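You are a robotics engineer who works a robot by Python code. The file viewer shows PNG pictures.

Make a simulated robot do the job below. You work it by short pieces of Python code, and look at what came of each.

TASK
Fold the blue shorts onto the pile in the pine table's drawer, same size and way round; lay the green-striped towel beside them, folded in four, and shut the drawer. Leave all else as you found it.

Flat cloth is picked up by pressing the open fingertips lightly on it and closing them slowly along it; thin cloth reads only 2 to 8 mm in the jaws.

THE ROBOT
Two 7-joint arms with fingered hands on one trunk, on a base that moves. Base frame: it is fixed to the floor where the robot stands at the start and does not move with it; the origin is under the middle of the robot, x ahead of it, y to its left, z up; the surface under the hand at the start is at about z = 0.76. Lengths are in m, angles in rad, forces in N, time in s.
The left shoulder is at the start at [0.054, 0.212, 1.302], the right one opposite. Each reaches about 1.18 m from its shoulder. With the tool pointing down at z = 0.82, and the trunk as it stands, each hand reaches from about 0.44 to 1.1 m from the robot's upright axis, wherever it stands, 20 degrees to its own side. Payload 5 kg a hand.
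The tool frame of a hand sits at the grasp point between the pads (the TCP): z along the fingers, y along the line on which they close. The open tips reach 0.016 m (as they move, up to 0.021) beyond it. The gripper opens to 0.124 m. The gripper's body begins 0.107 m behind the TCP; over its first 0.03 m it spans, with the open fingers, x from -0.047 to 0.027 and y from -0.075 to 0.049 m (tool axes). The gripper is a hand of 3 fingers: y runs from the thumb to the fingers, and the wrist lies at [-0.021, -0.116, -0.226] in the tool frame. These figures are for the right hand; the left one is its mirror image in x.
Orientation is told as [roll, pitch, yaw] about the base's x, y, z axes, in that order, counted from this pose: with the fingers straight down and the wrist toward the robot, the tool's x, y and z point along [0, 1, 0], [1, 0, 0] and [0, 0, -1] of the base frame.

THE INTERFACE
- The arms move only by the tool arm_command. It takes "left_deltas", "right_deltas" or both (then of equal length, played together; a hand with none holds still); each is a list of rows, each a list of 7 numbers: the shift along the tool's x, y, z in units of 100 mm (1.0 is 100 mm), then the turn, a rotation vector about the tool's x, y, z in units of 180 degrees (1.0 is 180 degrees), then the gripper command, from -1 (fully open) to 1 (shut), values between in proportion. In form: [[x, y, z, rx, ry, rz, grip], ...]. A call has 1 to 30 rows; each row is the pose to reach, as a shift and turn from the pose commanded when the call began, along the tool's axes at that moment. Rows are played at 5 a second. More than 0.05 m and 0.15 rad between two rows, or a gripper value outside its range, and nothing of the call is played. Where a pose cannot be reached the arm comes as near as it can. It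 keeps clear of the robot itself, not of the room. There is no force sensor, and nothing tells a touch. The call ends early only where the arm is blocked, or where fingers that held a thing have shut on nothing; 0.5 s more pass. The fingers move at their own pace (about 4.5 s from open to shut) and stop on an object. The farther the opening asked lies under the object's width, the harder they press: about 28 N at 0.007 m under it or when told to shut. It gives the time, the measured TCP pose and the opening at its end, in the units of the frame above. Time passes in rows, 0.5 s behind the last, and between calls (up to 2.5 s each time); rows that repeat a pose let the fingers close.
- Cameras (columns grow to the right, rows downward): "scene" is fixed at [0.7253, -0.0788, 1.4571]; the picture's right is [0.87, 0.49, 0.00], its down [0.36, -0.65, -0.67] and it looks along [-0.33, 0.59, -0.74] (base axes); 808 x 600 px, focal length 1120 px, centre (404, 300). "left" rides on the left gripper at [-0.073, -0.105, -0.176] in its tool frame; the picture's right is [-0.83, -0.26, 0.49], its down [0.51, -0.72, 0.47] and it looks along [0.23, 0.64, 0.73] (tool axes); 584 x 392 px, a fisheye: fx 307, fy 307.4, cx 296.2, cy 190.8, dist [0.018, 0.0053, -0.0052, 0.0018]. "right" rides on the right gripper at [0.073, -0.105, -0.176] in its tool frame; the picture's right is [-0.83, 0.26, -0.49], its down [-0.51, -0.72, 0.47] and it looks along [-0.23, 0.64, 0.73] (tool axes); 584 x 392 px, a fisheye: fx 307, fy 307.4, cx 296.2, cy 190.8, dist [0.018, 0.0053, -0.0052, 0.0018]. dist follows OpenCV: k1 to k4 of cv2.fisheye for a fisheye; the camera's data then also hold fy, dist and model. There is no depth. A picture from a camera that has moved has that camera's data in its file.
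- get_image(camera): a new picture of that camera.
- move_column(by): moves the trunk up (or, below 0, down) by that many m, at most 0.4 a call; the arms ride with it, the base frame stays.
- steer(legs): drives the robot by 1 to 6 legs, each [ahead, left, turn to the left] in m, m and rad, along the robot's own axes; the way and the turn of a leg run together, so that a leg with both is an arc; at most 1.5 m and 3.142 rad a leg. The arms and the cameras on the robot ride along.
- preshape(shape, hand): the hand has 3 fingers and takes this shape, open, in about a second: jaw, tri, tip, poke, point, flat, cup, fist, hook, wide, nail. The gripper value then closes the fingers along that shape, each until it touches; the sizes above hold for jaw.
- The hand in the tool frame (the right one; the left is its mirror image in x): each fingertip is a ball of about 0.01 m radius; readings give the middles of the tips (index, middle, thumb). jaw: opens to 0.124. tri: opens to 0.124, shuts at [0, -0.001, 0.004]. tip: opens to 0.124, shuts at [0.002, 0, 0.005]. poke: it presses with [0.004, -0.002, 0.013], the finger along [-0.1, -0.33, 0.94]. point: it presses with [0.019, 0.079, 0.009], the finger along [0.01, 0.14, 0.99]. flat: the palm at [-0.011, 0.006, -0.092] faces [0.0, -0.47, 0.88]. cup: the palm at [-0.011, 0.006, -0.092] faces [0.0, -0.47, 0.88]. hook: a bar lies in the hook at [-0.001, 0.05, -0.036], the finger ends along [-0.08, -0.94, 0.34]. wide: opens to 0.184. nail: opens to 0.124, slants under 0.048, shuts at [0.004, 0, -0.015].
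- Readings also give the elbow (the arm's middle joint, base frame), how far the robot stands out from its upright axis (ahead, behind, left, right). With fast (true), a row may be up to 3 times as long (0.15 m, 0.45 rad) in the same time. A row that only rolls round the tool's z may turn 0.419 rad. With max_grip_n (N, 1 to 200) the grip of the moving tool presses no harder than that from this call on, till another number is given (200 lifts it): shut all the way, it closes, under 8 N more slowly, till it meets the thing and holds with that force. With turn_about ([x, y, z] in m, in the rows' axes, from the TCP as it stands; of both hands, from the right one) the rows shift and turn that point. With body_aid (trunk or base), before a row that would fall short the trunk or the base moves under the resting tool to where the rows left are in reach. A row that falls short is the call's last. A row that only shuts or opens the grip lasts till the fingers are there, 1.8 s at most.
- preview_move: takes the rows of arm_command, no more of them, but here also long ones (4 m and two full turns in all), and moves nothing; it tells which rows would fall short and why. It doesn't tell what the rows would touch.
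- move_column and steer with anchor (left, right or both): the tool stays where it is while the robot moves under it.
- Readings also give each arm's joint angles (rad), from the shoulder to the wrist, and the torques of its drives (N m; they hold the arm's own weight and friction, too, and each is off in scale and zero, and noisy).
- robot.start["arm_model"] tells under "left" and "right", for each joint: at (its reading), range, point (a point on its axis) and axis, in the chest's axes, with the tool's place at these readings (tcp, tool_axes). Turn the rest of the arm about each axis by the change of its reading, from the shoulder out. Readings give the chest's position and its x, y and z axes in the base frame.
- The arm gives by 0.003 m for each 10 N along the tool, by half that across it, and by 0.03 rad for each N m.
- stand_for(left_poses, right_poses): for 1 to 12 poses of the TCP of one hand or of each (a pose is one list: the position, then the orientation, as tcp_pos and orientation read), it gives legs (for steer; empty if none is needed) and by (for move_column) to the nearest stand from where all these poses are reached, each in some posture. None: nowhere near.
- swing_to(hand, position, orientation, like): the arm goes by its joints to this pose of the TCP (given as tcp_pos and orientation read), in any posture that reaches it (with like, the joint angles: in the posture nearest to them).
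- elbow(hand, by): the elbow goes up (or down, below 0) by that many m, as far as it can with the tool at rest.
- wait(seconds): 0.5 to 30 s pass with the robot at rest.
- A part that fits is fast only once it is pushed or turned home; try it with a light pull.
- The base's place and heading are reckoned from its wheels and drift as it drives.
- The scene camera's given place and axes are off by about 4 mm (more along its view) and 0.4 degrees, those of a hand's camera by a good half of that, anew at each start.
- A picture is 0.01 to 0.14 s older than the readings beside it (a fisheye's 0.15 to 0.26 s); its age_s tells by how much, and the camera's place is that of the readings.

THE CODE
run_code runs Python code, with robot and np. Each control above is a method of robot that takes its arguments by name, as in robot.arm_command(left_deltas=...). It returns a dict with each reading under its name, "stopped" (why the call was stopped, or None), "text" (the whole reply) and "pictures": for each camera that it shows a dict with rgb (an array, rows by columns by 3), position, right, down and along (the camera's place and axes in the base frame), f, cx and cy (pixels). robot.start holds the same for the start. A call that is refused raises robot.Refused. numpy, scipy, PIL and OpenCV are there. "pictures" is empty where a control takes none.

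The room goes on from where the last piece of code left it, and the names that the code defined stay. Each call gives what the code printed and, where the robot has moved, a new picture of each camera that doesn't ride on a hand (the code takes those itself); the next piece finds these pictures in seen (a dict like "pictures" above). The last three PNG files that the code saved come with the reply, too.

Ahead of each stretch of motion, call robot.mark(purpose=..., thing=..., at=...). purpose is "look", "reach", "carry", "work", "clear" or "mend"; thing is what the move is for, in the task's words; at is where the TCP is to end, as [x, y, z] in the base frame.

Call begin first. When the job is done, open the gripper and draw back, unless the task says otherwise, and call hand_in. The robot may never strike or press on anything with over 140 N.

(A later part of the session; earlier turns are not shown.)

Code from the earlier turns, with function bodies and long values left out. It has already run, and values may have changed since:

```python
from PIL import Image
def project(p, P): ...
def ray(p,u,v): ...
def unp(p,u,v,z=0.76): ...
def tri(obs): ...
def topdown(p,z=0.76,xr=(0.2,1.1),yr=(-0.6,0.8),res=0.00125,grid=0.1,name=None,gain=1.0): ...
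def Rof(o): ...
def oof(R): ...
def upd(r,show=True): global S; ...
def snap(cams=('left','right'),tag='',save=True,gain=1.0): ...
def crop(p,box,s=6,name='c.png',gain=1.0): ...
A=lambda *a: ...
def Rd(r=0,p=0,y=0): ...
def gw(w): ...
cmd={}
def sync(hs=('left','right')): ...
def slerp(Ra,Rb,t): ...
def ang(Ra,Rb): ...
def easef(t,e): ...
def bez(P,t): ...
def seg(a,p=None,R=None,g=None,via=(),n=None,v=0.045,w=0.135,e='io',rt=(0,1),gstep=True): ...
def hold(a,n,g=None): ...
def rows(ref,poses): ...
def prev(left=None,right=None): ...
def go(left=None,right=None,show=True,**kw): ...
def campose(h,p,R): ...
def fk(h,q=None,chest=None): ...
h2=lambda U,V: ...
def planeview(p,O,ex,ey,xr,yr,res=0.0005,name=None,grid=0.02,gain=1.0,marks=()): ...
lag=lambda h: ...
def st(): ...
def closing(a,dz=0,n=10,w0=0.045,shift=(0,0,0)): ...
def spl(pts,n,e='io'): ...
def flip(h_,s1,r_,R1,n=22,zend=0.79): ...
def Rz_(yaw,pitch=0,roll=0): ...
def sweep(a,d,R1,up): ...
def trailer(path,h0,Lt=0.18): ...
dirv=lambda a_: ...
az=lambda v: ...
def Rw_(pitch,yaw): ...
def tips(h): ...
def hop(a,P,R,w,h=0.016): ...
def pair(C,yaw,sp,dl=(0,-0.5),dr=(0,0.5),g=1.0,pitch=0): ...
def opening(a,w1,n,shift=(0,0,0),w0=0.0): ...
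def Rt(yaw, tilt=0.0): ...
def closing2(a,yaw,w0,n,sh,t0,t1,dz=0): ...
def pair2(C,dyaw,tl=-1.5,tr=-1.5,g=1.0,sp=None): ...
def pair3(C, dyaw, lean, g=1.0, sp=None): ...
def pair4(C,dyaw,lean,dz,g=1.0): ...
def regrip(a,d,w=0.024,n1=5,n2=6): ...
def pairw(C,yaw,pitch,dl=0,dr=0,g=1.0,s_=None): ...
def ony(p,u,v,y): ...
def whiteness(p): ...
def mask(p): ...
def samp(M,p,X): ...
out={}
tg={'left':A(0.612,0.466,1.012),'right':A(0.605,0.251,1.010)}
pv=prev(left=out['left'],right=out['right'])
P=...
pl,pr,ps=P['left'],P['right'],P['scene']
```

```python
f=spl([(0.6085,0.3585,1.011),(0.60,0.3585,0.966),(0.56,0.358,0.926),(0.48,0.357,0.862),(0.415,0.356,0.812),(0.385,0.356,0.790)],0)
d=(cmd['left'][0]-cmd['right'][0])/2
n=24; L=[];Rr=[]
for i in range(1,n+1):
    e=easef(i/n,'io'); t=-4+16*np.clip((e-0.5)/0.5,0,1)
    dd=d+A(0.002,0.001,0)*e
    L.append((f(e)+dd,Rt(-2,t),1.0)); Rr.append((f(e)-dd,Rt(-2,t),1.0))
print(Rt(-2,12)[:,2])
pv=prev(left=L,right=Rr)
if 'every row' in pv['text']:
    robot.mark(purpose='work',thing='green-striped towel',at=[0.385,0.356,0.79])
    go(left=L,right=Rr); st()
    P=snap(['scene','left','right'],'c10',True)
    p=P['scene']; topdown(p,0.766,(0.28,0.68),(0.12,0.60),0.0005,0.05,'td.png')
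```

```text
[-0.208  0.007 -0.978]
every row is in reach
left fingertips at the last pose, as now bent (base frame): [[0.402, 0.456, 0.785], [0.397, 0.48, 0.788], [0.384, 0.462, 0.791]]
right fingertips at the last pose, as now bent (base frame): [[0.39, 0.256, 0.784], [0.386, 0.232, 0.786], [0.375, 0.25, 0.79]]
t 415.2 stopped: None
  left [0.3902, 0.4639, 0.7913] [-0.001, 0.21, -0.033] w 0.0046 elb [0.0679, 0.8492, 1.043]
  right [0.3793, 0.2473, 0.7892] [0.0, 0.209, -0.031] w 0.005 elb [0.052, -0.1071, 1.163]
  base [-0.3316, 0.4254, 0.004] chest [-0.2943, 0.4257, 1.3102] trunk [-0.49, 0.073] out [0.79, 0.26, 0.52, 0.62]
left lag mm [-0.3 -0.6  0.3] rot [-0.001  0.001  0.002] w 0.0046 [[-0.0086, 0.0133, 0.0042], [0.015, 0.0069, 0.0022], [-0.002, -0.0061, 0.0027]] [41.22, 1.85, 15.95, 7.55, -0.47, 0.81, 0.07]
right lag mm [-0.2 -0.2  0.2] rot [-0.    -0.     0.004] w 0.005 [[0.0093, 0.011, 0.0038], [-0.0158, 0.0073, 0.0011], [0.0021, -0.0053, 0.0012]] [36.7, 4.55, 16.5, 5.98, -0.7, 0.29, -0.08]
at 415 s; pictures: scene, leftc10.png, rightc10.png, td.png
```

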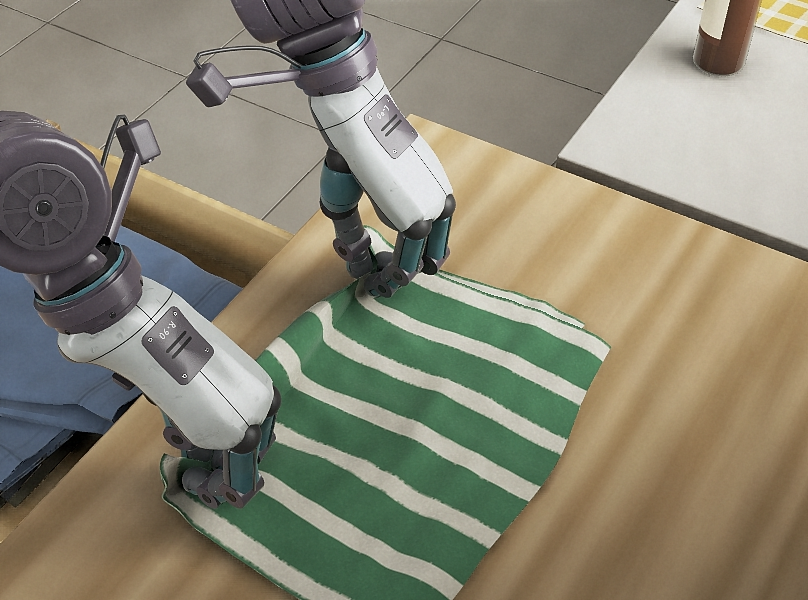

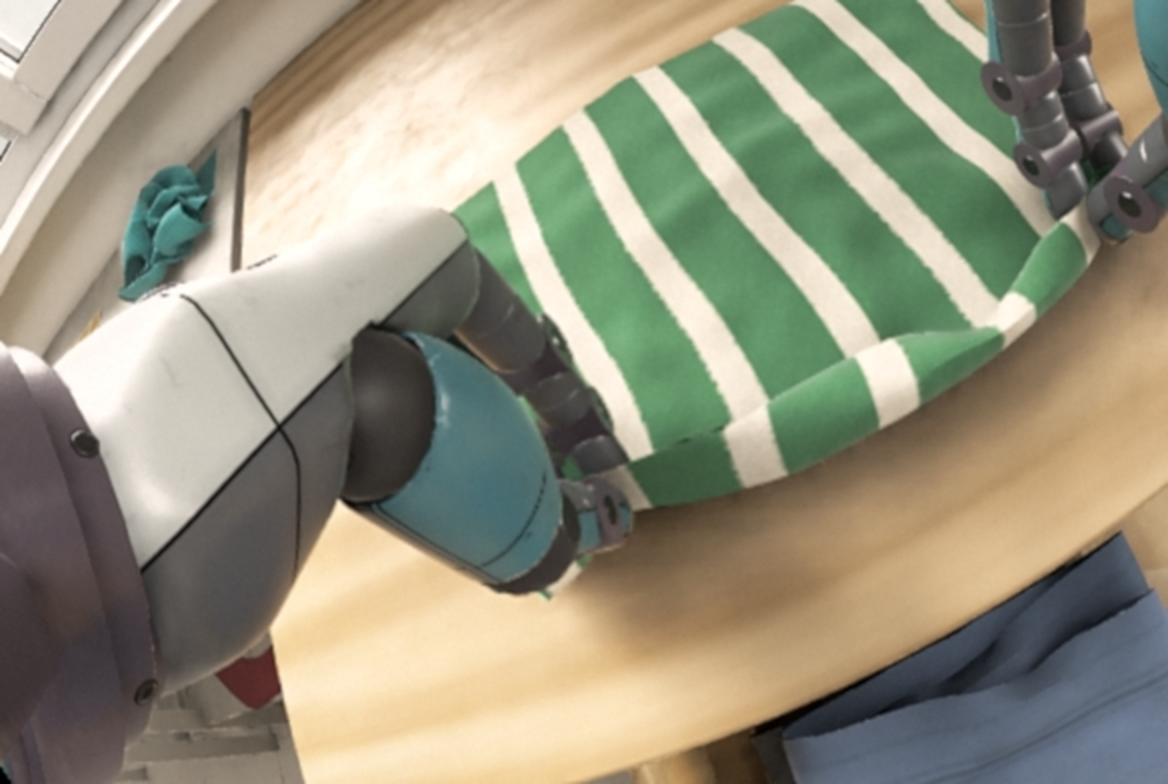

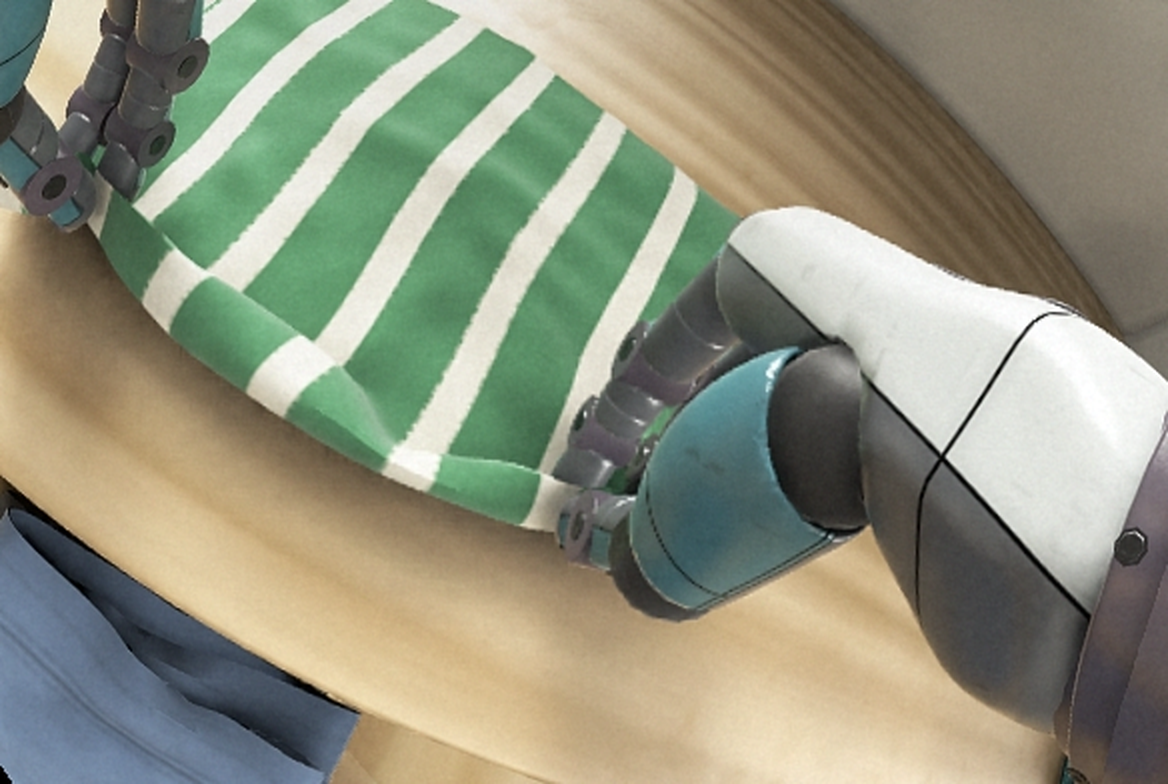

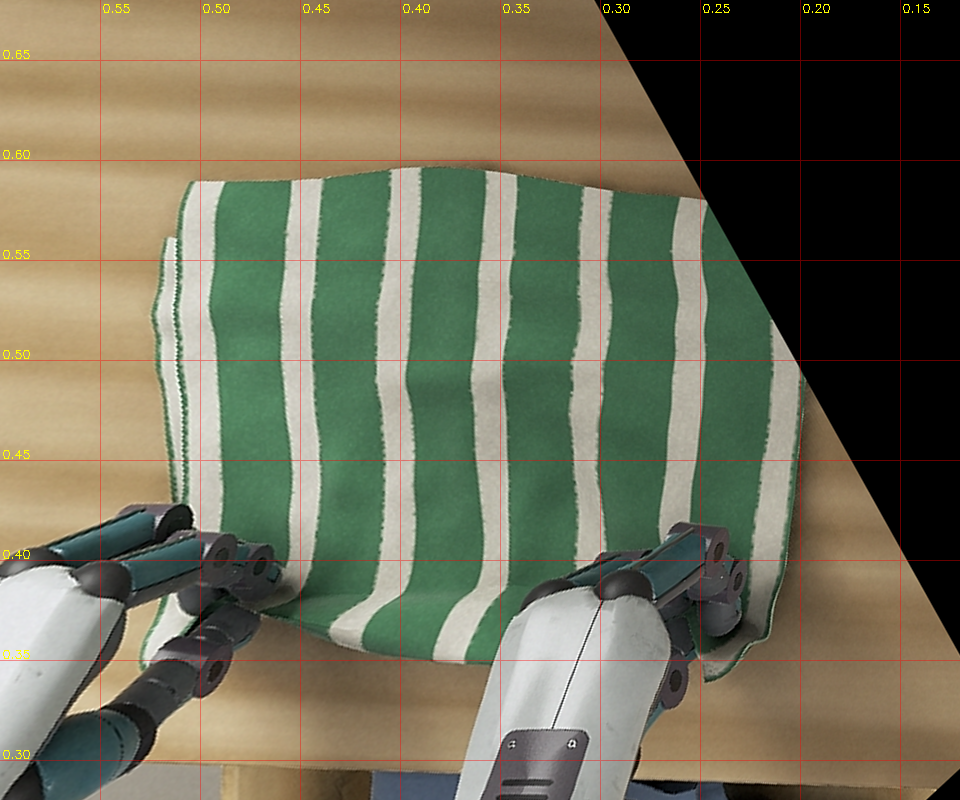

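```python
pl,pr,ps=P['left'],P['right'],P['scene']
crop(pr,(0,50,230,260),4,'c.png',1.2)
crop(ps,(140,400,300,560),6,'c2.png',1.3)
crop(ps,(250,200,450,400),5,'c3.png',1.3)
for nm,a,b in [('s5 top',(745,421),(183,262)),('s5 low',(762,481),(156,316)),('s4 top',(876,349),(312,346)),('s4 low',(897,415),(268,400)),('s3 top',(1010,296),(418,450)),('s3 low',(1019,328),(408,478))]:
    print(nm,tri([(pl,*h2(*a)),(pr,*h2(*b))]))
```

```text
s5 top (array([0.377, 0.401, 0.816]), [0.0019438726976143926, 0.0019438726976142439])
s5 low (array([0.365, 0.407, 0.796]), [0.0019008092355140749, 0.0019008092355141562])
s4 top (array([0.379, 0.356, 0.805]), [0.0012465638488287109, 0.0012465638488286543])
s4 low (array([0.36 , 0.36 , 0.796]), [0.0014157958435600643, 0.0014157958435601042])
s3 top (array([0.366, 0.313, 0.811]), [0.002146708040309551, 0.0021467080403093806])
s3 low (array([0.36 , 0.311, 0.797]), [0.0016905049214421682, 0.0016905049214422318])
at 415 s; pictures: c.png, c2.png, c3.png
```

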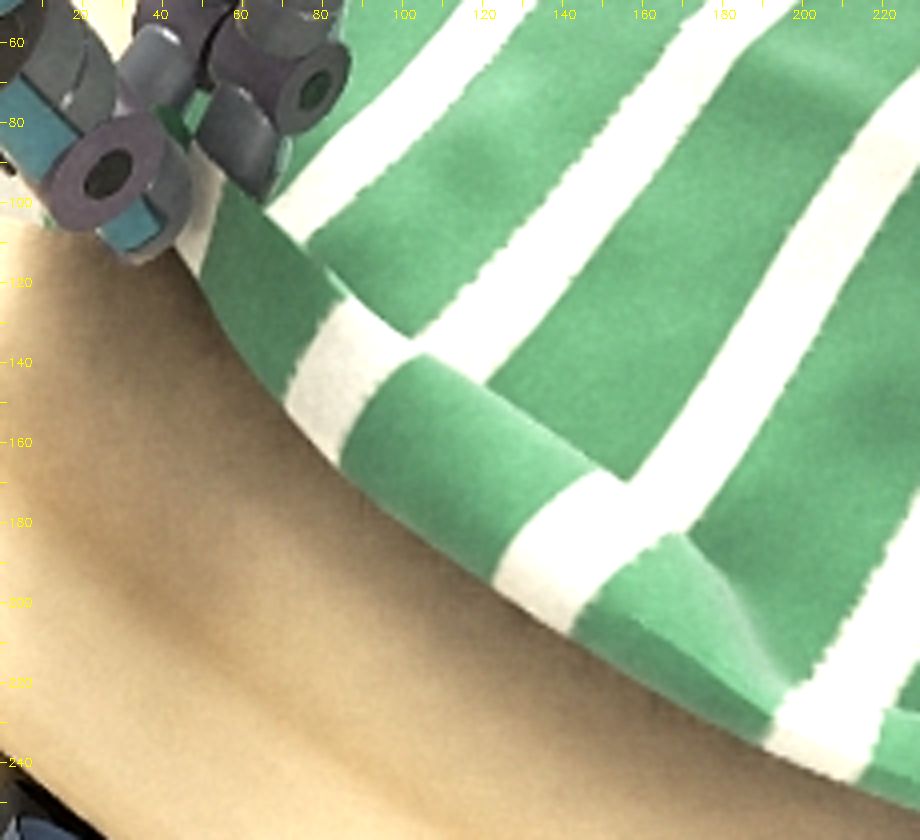

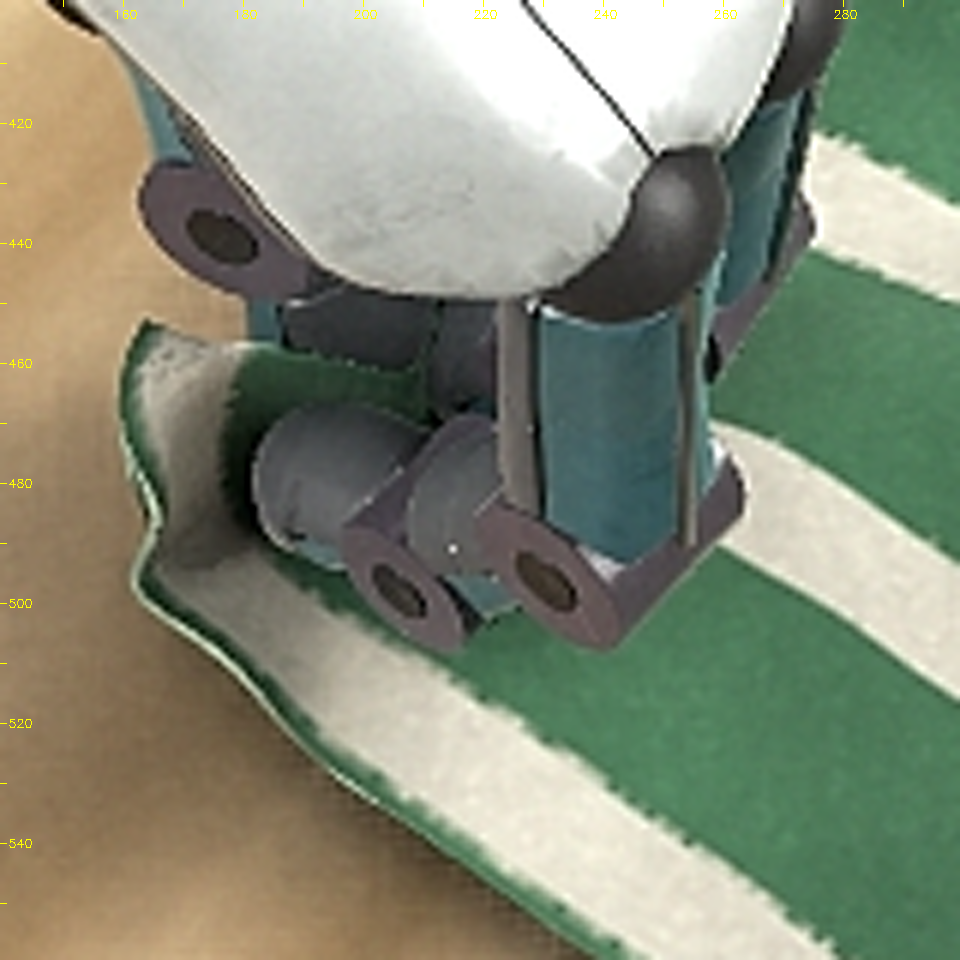

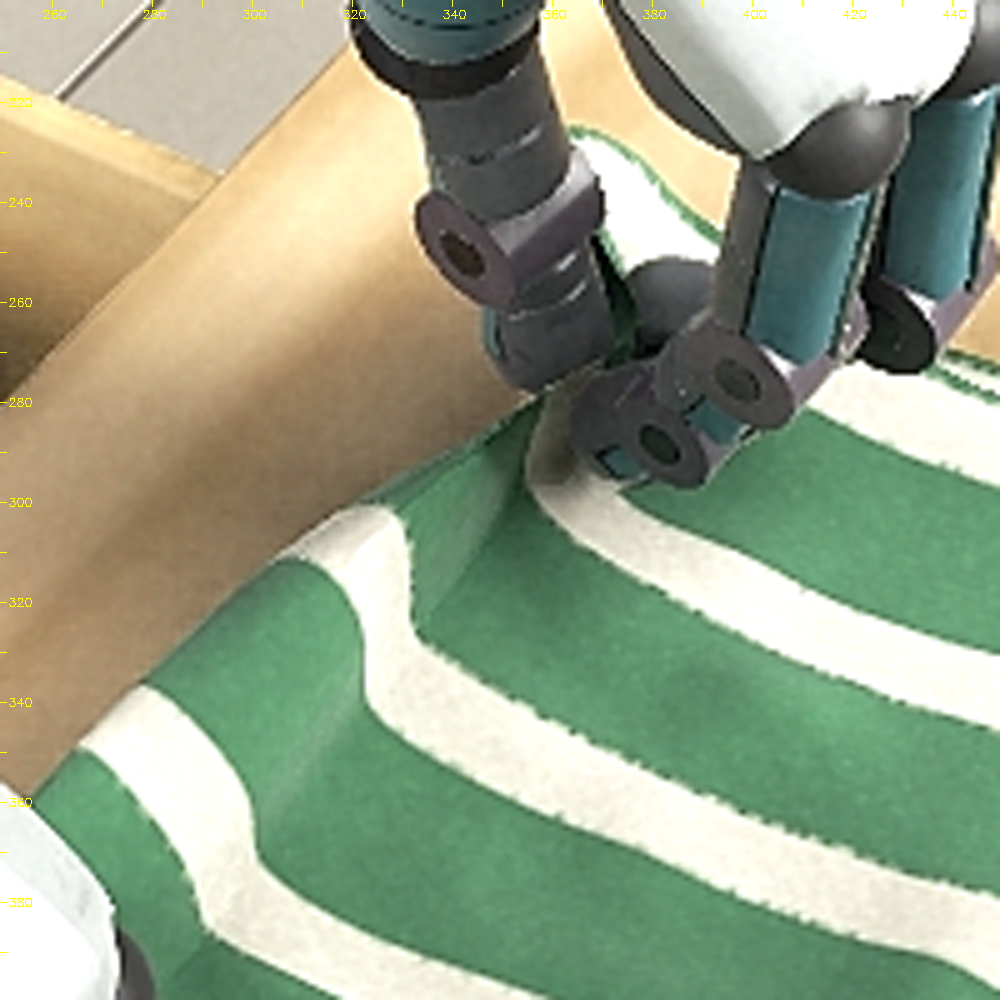

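```python
out={};k={}
tg={'left':(A(0.375,0.455,0.85),-35),'right':(A(0.43,0.255,0.85),30)}
for h in ('left','right'):
    a=cmd[h]
    s1=seg(a,a[0]+A(-0.010,0,-0.007),Rt(-2,-8),n=5)
    b=s1[-1]
    s2=opening(b,0.05,8,shift=A(-0.026,0,0.003))
    c=s2[-1]
    s3=seg(c,tg[h][0],Rt(tg[h][1],-1),gw(0.061),via=[c[0]+A(0.005,0,0.06)],n=9,rt=(0.3,1))
    out[h]=s1+s2+s3
pv=prev(left=out['left'],right=out['right'])
if 'every row' in pv['text']:
    robot.mark(purpose='clear',thing='green-striped towel',at=[0.40,0.355,0.85])
    go(left=out['left'],right=out['right']); st()
    P=snap(['scene','left','right'],'c11',True)
    p=P['scene']; topdown(p,0.766,(0.28,0.68),(0.12,0.60),0.0005,0.05,'td.png')
```

```text
every row is in reach
left fingertips at the last pose, as now bent (base frame): [[0.381, 0.441, 0.847], [0.389, 0.463, 0.848], [0.369, 0.456, 0.848]]
right fingertips at the last pose, as now bent (base frame): [[0.435, 0.269, 0.847], [0.444, 0.245, 0.849], [0.425, 0.255, 0.85]]
t 420.2 stopped: None
  left [0.3747, 0.4548, 0.8503] [-0.002, -0.018, -0.607] w 0.0602 elb [0.0567, 0.9181, 1.1001]
  right [0.4298, 0.2552, 0.8505] [0.0, -0.021, 0.522] w 0.0594 elb [0.0499, -0.1289, 1.22]
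  base [-0.3316, 0.4254, 0.004] chest [-0.2938, 0.4257, 1.3094] trunk [-0.49, 0.073] out [0.85, 0.26, 0.58, 0.64]
left lag mm [-0.3 -0.2  0.3] rot [-0.002  0.001  0.004] w 0.0602 [[-0.0081, 0.0403, 0.0053], [0.0161, 0.0398, 0.0052], [-0.0004, -0.0423, 0.0035]] [39.57, 5.4, 18.11, 6.56, -0.33, 1.36, 0.12]
right lag mm [-0.2  0.2  0.5] rot [ 0.002 -0.003 -0.002] w 0.0594 [[0.0077, 0.041, 0.0046], [-0.0158, 0.0408, 0.0047], [-0.0016, -0.0403, 0.0029]] [37.07, 3.22, 16.46, 4.47, -0.32, 0.8, 0.21]
at 420 s; pictures: scene, leftc11.png, rightc11.png, td.png
```

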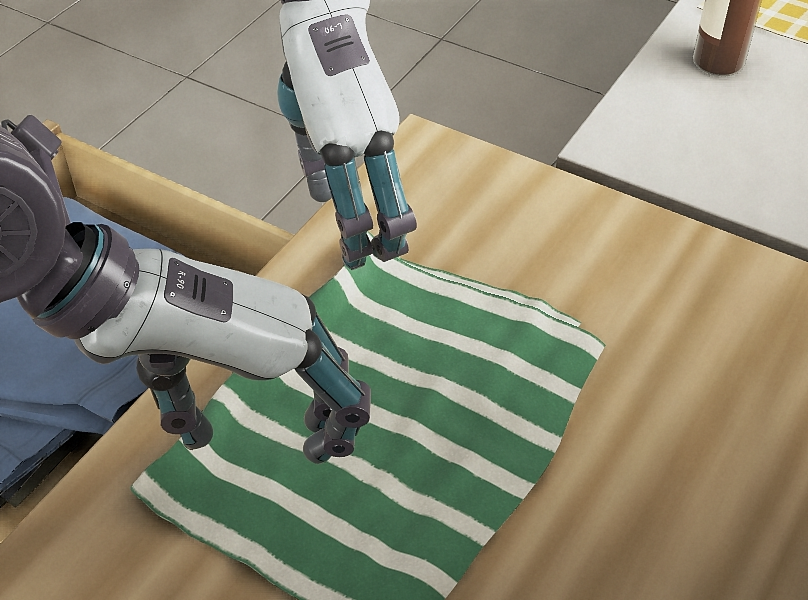

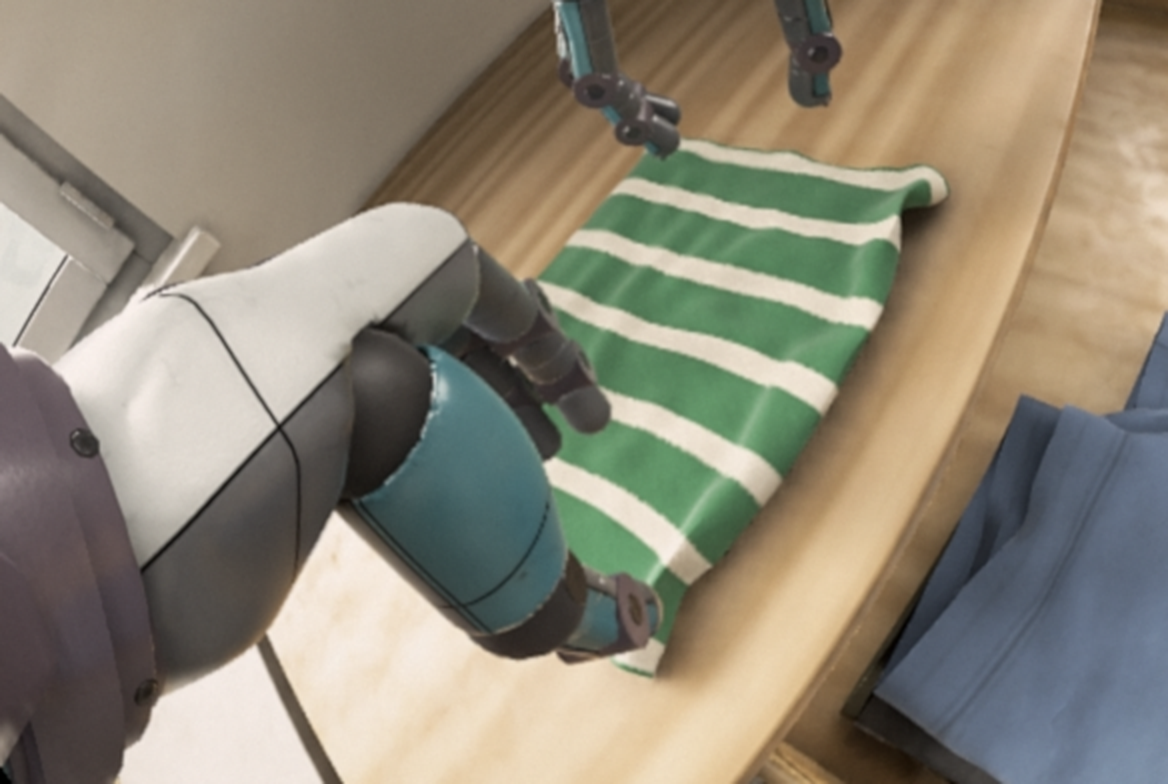

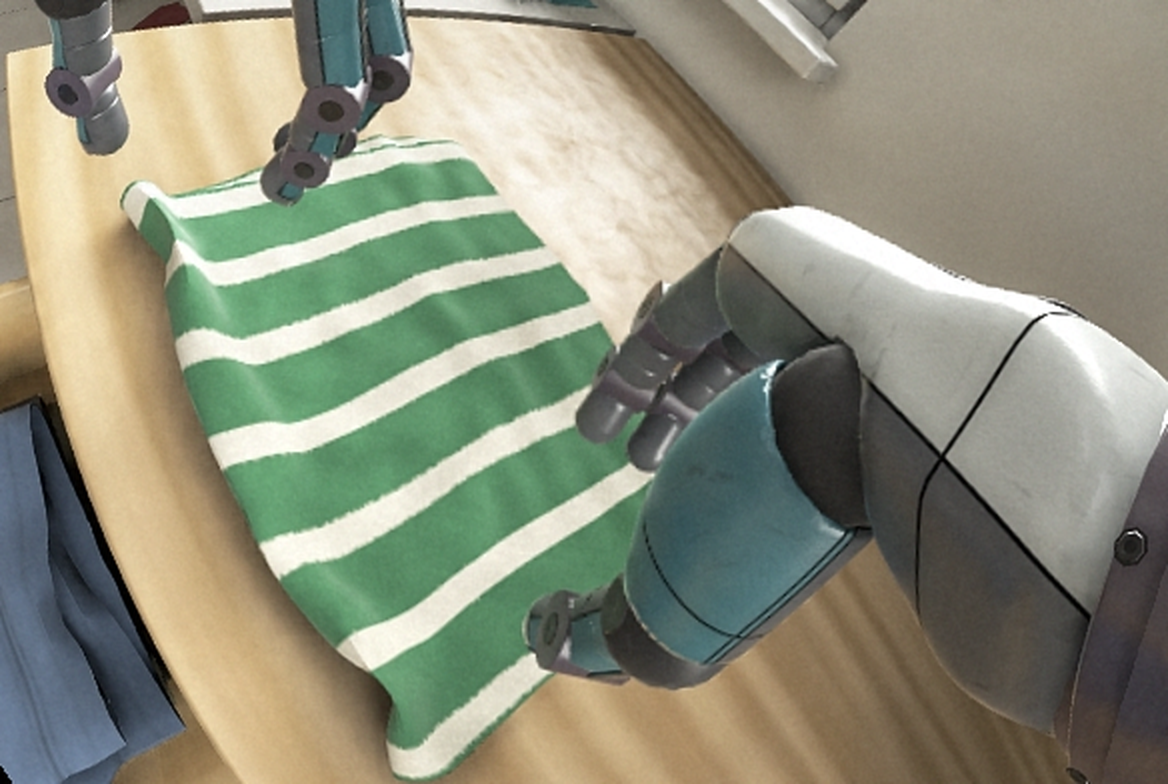

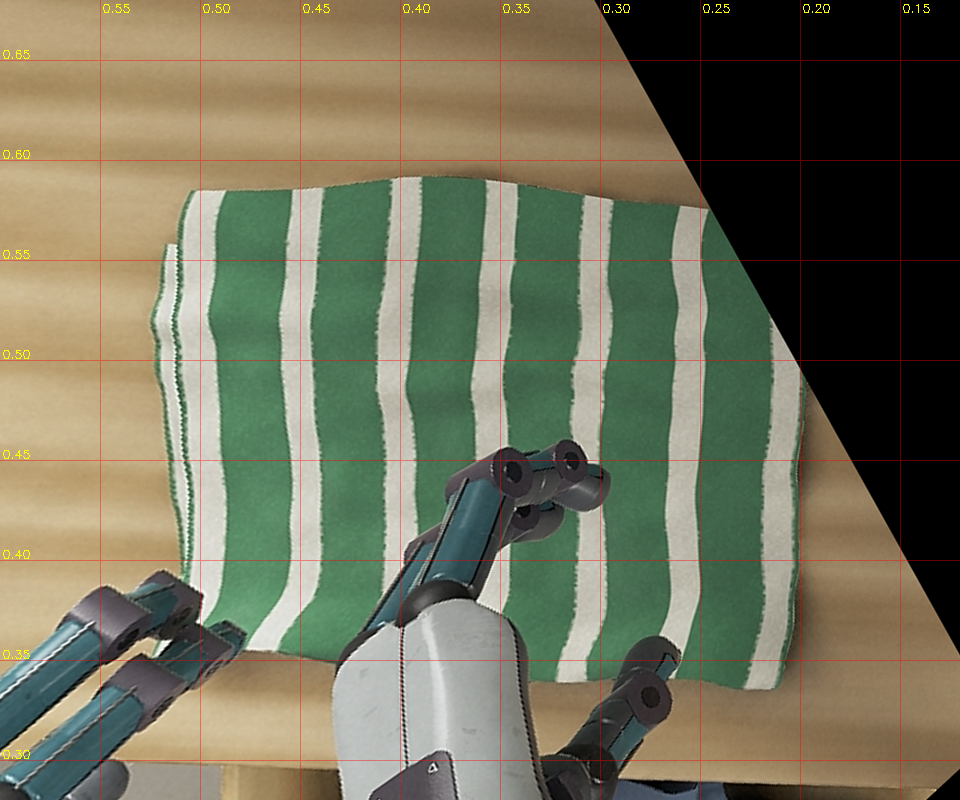

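```python
out={}
out['left']=seg(cmd['left'],A(0.399,0.357,0.815),Rt(-92,-0.3),gw(0.066),via=[A(0.385,0.39,0.85)],n=13)
out['right']=seg(cmd['right'],A(0.522,0.354,0.815),Rt(88,-0.3),gw(0.066),via=[A(0.515,0.29,0.855)],n=13)
pv=prev(left=out['left'],right=out['right'])
if 'every row' in pv['text']:
    robot.mark(purpose='reach',thing='green-striped towel',at=[0.46,0.355,0.815])
    go(left=out['left'],right=out['right']); st()
    P=snap(['scene','left','right'],'c12',True)
    topdown(P['left'],0.767,(0.30,0.64),(0.16,0.56),0.0005,0.05,'tdl.png')
    topdown(P['right'],0.767,(0.30,0.64),(0.16,0.56),0.0005,0.05,'tdr.png')
    Image.fromarray(np.hstack([np.array(Image.open('tdl.png')),np.array(Image.open('tdr.png'))])).save('td.png')
    import os; os.remove('tdl.png'); os.remove('tdr.png')
```

```text
every row is in reach
left fingertips at the last pose, as now bent (base frame): [[0.389, 0.317, 0.811], [0.413, 0.316, 0.811], [0.4, 0.399, 0.811]]
right fingertips at the last pose, as now bent (base frame): [[0.516, 0.395, 0.811], [0.539, 0.394, 0.811], [0.522, 0.313, 0.813]]
t 423.3 stopped: None
  left [0.3987, 0.3568, 0.8151] [-0.002, -0.009, -1.609] w 0.0646 elb [0.1312, 0.7989, 1.1061]
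  right [0.522, 0.3543, 0.8154] [-0.004, -0.005, 1.534] w 0.0651 elb [0.153, 0.0531, 1.158]
  base [-0.3316, 0.4254, 0.004] chest [-0.2937, 0.4256, 1.3098] trunk [-0.49, 0.073] out [0.93, 0.26, 0.46, 0.45]
left lag mm [-0.3 -0.2  0.1] rot [-0.004  0.002 -0.003] w 0.0646 [[-0.0092, 0.0419, 0.0049], [0.0157, 0.0434, 0.005], [0.0004, -0.0432, 0.0036]] [47.51, -0.41, 16.43, 6.42, 0.91, 0.98, 0.02]
right lag mm [0.  0.3 0.4] rot [-0.    -0.004 -0.002] w 0.0651 [[0.0094, 0.0415, 0.005], [-0.0157, 0.0418, 0.005], [0.0, -0.0441, 0.0032]] [47.82, 1.92, 12.29, 4.23, 1.31, 0.07, 0.03]
at 423 s; pictures: scene, leftc12.png, rightc12.png, td.png
```

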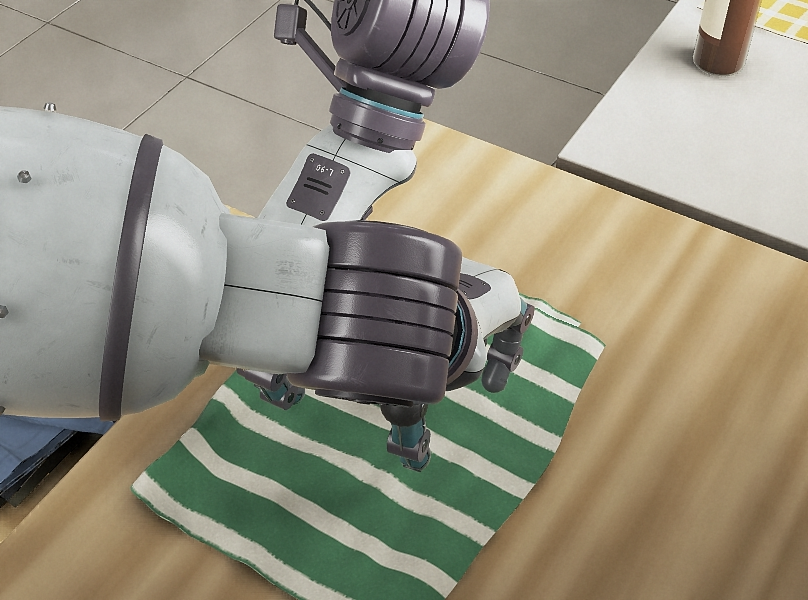

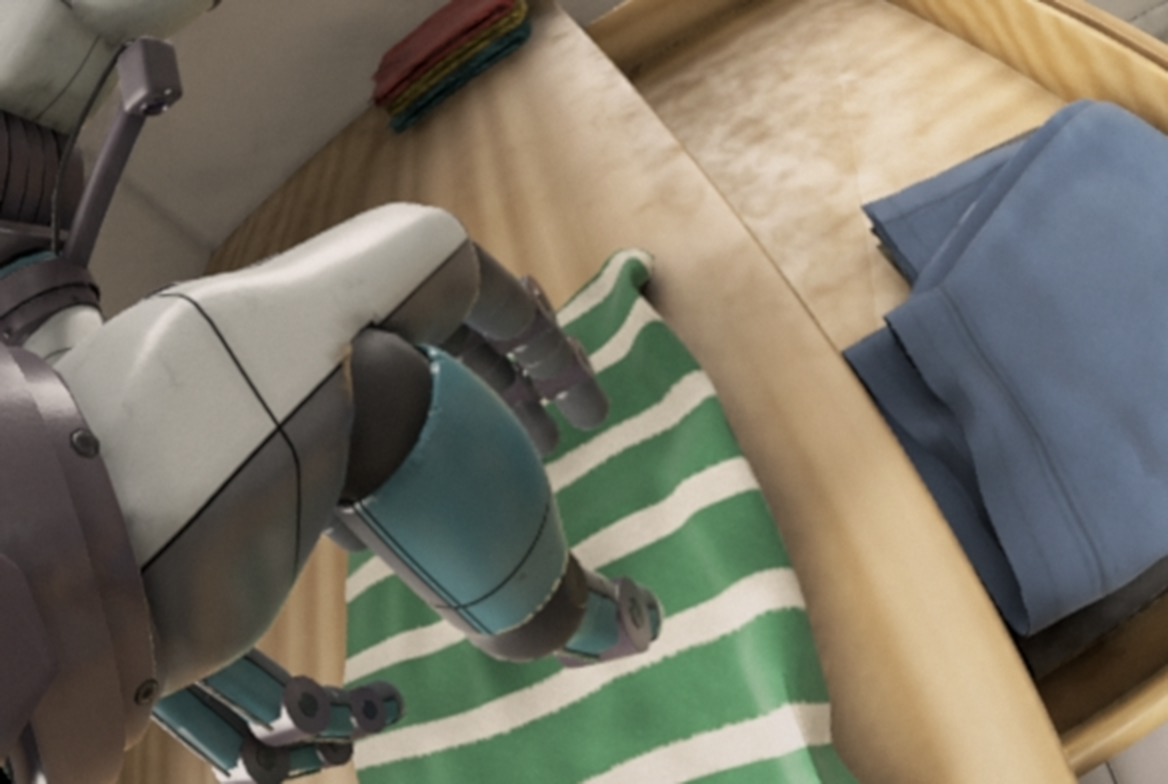

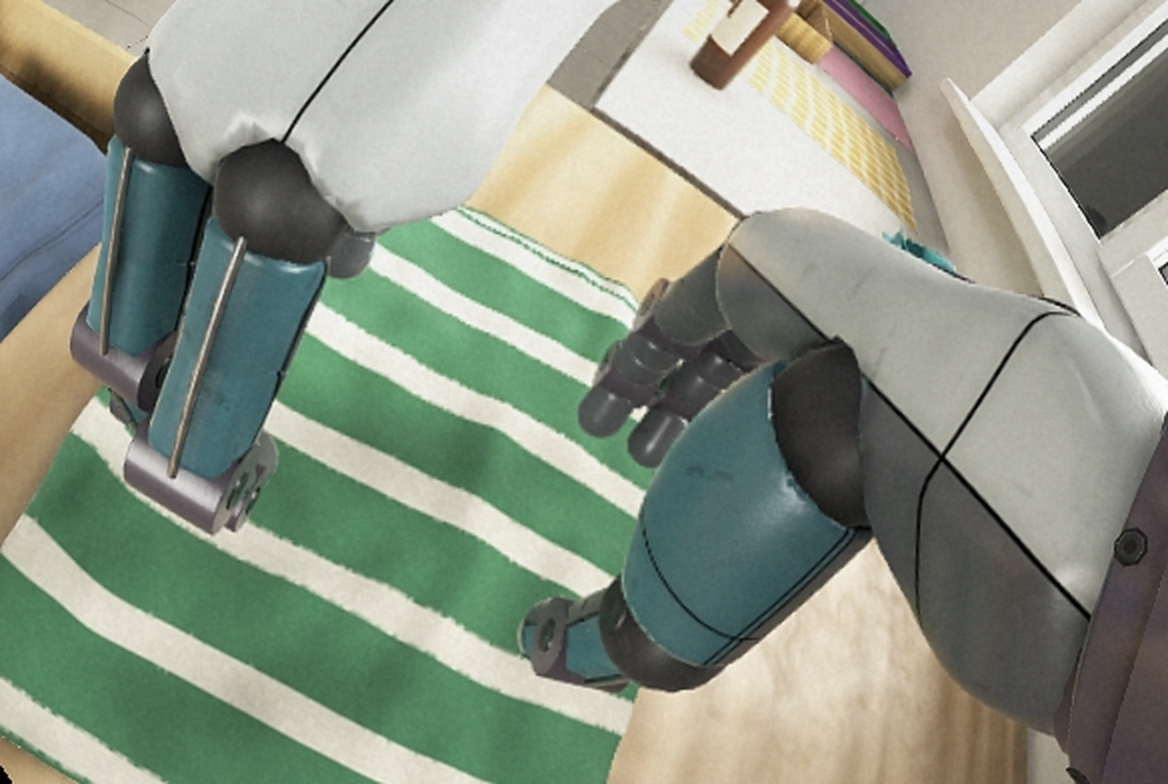

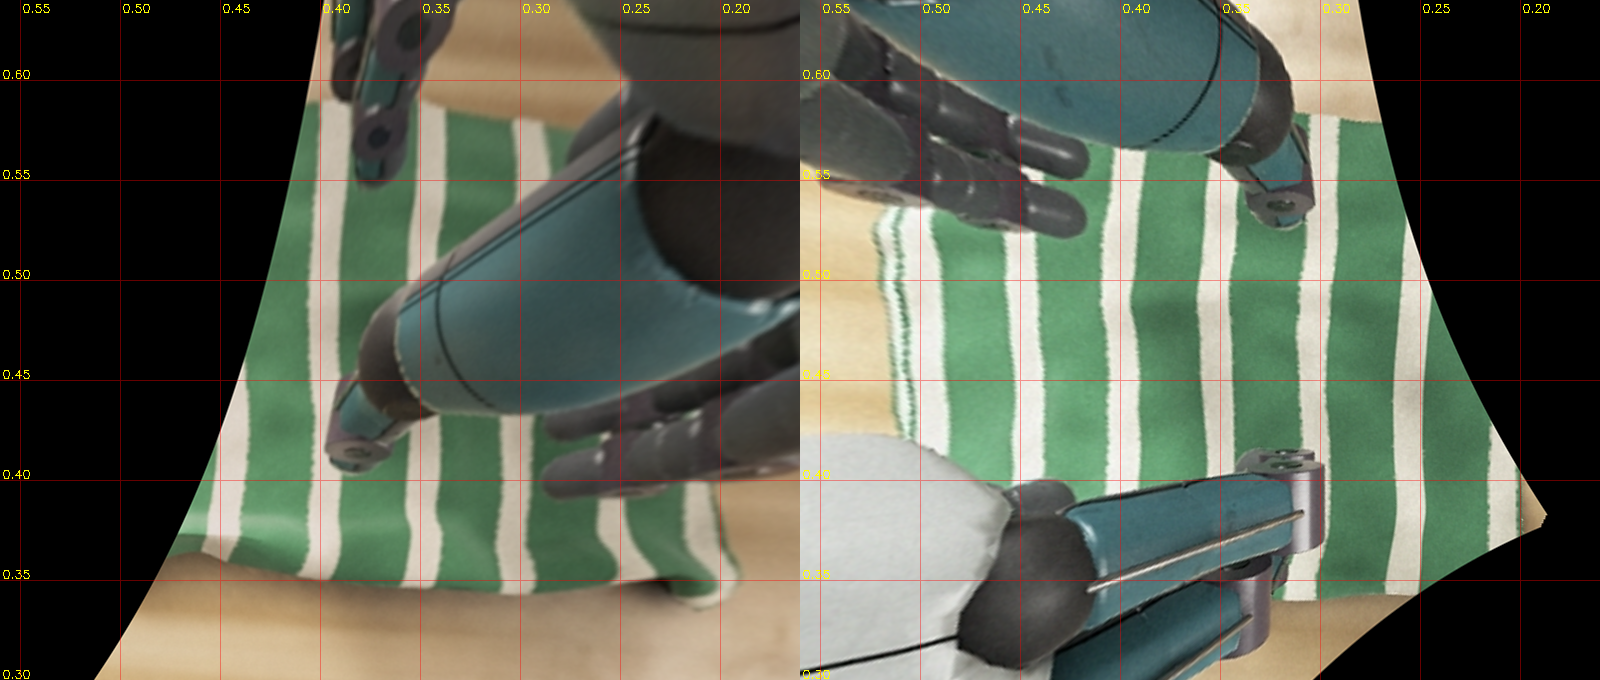

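```python
out={}
tg={'left':(A(0.393,0.350,0.7745),-92),'right':(A(0.522,0.353,0.772),88)}
for h in ('left','right'):
    a=cmd[h]; p_,yw=tg[h]
    s1=seg(a,p_,Rt(yw,-0.3),gw(0.066),n=5)
    s2=closing2(s1[-1],yw,0.066,15,0.012,-0.3,-1.5)
    out[h]=s1+s2
pv=prev(left=out['left'],right=out['right'])
if 'every row' in pv['text']:
    robot.mark(purpose='reach',thing='green-striped towel',at=[0.457,0.352,0.773])
    go(left=out['left'],right=out['right']); st()
    P=snap(['scene','left','right'],'c13',True)
```

```text
every row is in reach
left fingertips at the last pose, as now bent (base frame): [[0.382, 0.296, 0.771], [0.407, 0.294, 0.771], [0.394, 0.381, 0.77]]
right fingertips at the last pose, as now bent (base frame): [[0.515, 0.408, 0.769], [0.54, 0.407, 0.769], [0.521, 0.321, 0.769]]
t 428.2 stopped: None
  left [0.3924, 0.338, 0.7754] [0.004, -0.026, -1.607] w 0.0074 elb [0.127, 0.7819, 1.0829]
  right [0.5225, 0.3656, 0.7749] [-0.002, -0.03, 1.532] w 0.0072 elb [0.1521, 0.0762, 1.1339]
  base [-0.3316, 0.4254, 0.004] chest [-0.2943, 0.4258, 1.3093] trunk [-0.49, 0.073] out [0.93, 0.26, 0.45, 0.43]
left lag mm [-0.2 -0.   0.9] rot [ 0.    -0.004 -0.001] w 0.0074 [[-0.0084, 0.0131, 0.0045], [0.0155, 0.0112, 0.003], [-0.0006, -0.0084, 0.0014]] [43.56, -1.36, 16.23, 6.66, 1.27, 0.44, 0.2]
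right lag mm [0.1 0.6 2.9] rot [ 0.004 -0.002 -0.004] w 0.0072 [[0.0075, 0.0137, 0.0039], [-0.0164, 0.0121, 0.0026], [0.0025, -0.006, 0.0008]] [44.65, 1.45, 10.04, 3.53, 0.82, 0.03, -0.09]
at 428 s; pictures: scene, scenec13.png, leftc13.png, rightc13.png
```

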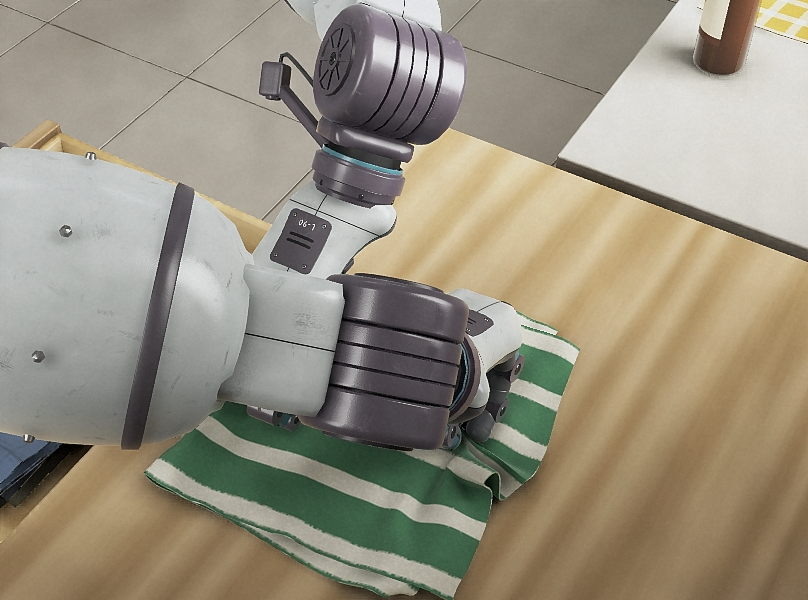

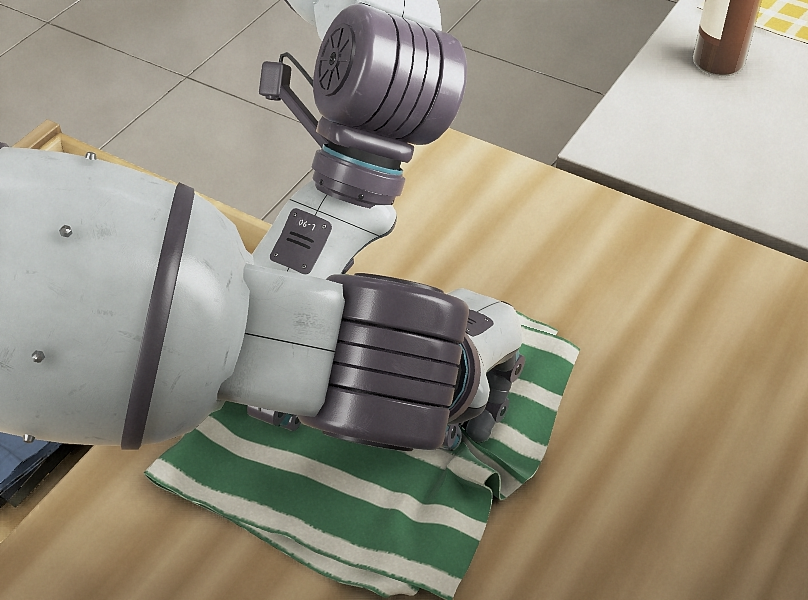

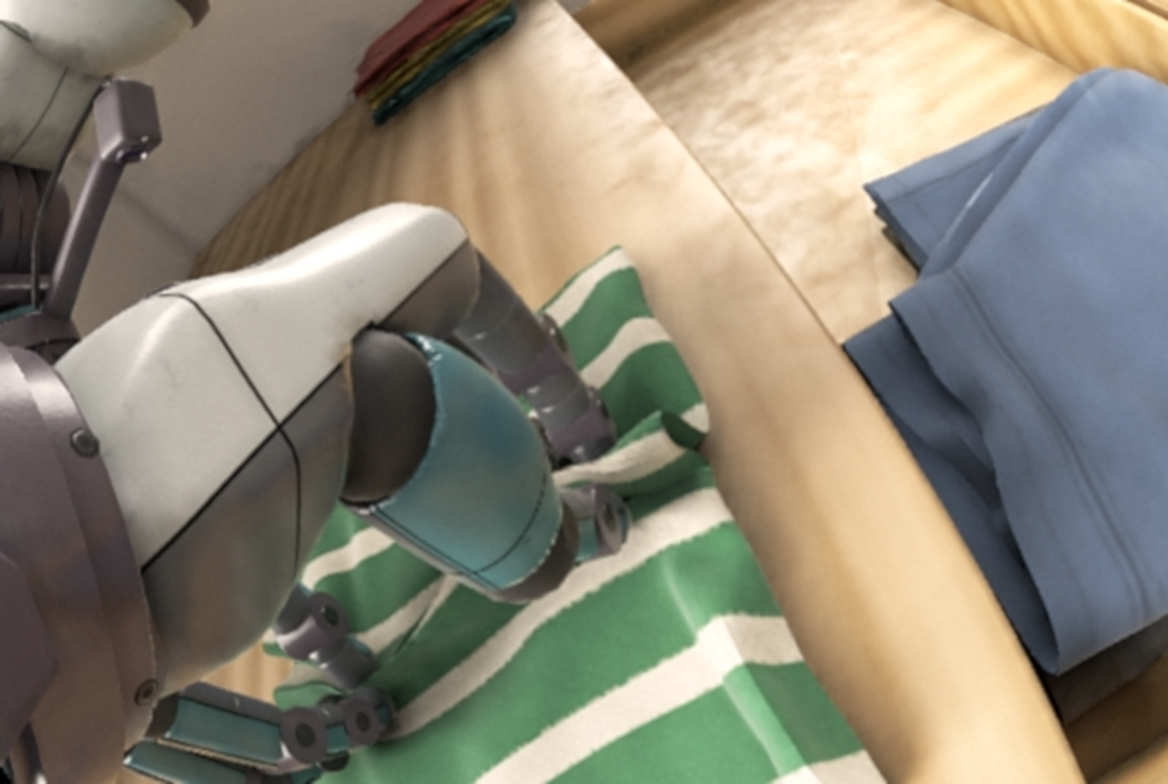

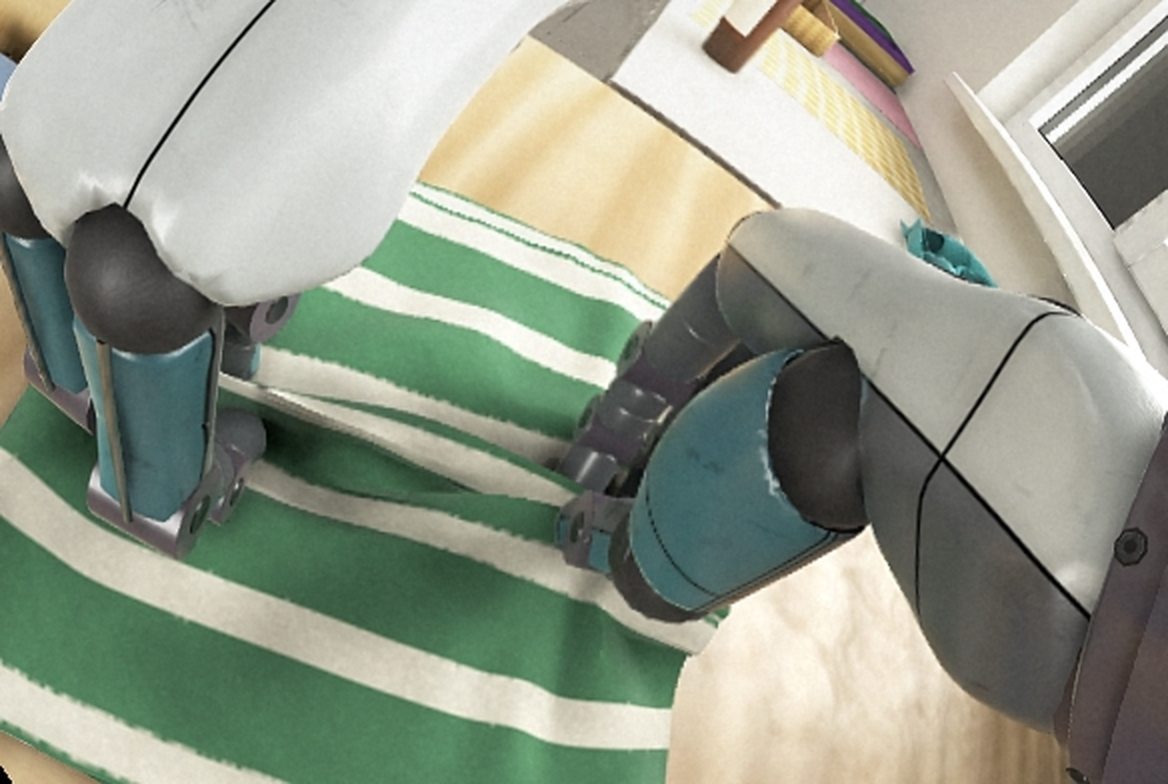

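```python
out={}
out['left']=seg(cmd['left'],A(0.393,0.346,0.822),n=6)
out['right']=seg(cmd['right'],A(0.522,0.357,0.820),n=6)
robot.mark(purpose='work',thing='green-striped towel',at=[0.457,0.352,0.821])
go(left=out['left'],right=out['right']); st()
P0=P
P=snap(['scene','left','right'],'c14',True)
crop(P['scene'],(380,300,620,600),3,'c.png',1.25)
```

```text
t 430.1 stopped: None
  left [0.3933, 0.3455, 0.822] [0.004, -0.026, -1.607] w 0.0042 elb [0.132, 0.799, 1.105]
  right [0.5223, 0.357, 0.8207] [-0.002, -0.026, 1.534] w 0.0027 elb [0.152, 0.0511, 1.156]
  base [-0.3316, 0.4254, 0.004] chest [-0.2935, 0.4257, 1.3092] trunk [-0.49, 0.073] out [0.93, 0.26, 0.46, 0.46]
left lag mm [ 0.3 -0.5  0. ] rot [ 0.    -0.004 -0.001] w 0.0042 [[-0.0084, 0.0123, 0.005], [0.0158, 0.0095, 0.004], [-0.001, -0.0084, 0.002]] [48.13, -0.65, 17.75, 6.16, 1.2, 0.62, 0.15]
right lag mm [0.3 0.  0.7] rot [-0.    -0.002 -0.002] w 0.0027 [[0.0112, 0.013, 0.0043], [-0.0143, 0.0061, 0.0015], [0.0013, -0.0036, 0.001]] [48.32, 2.47, 14.31, 4.79, 1.44, 0.08, -0.02]
at 430 s; pictures: scene, leftc14.png, rightc14.png, c.png
```

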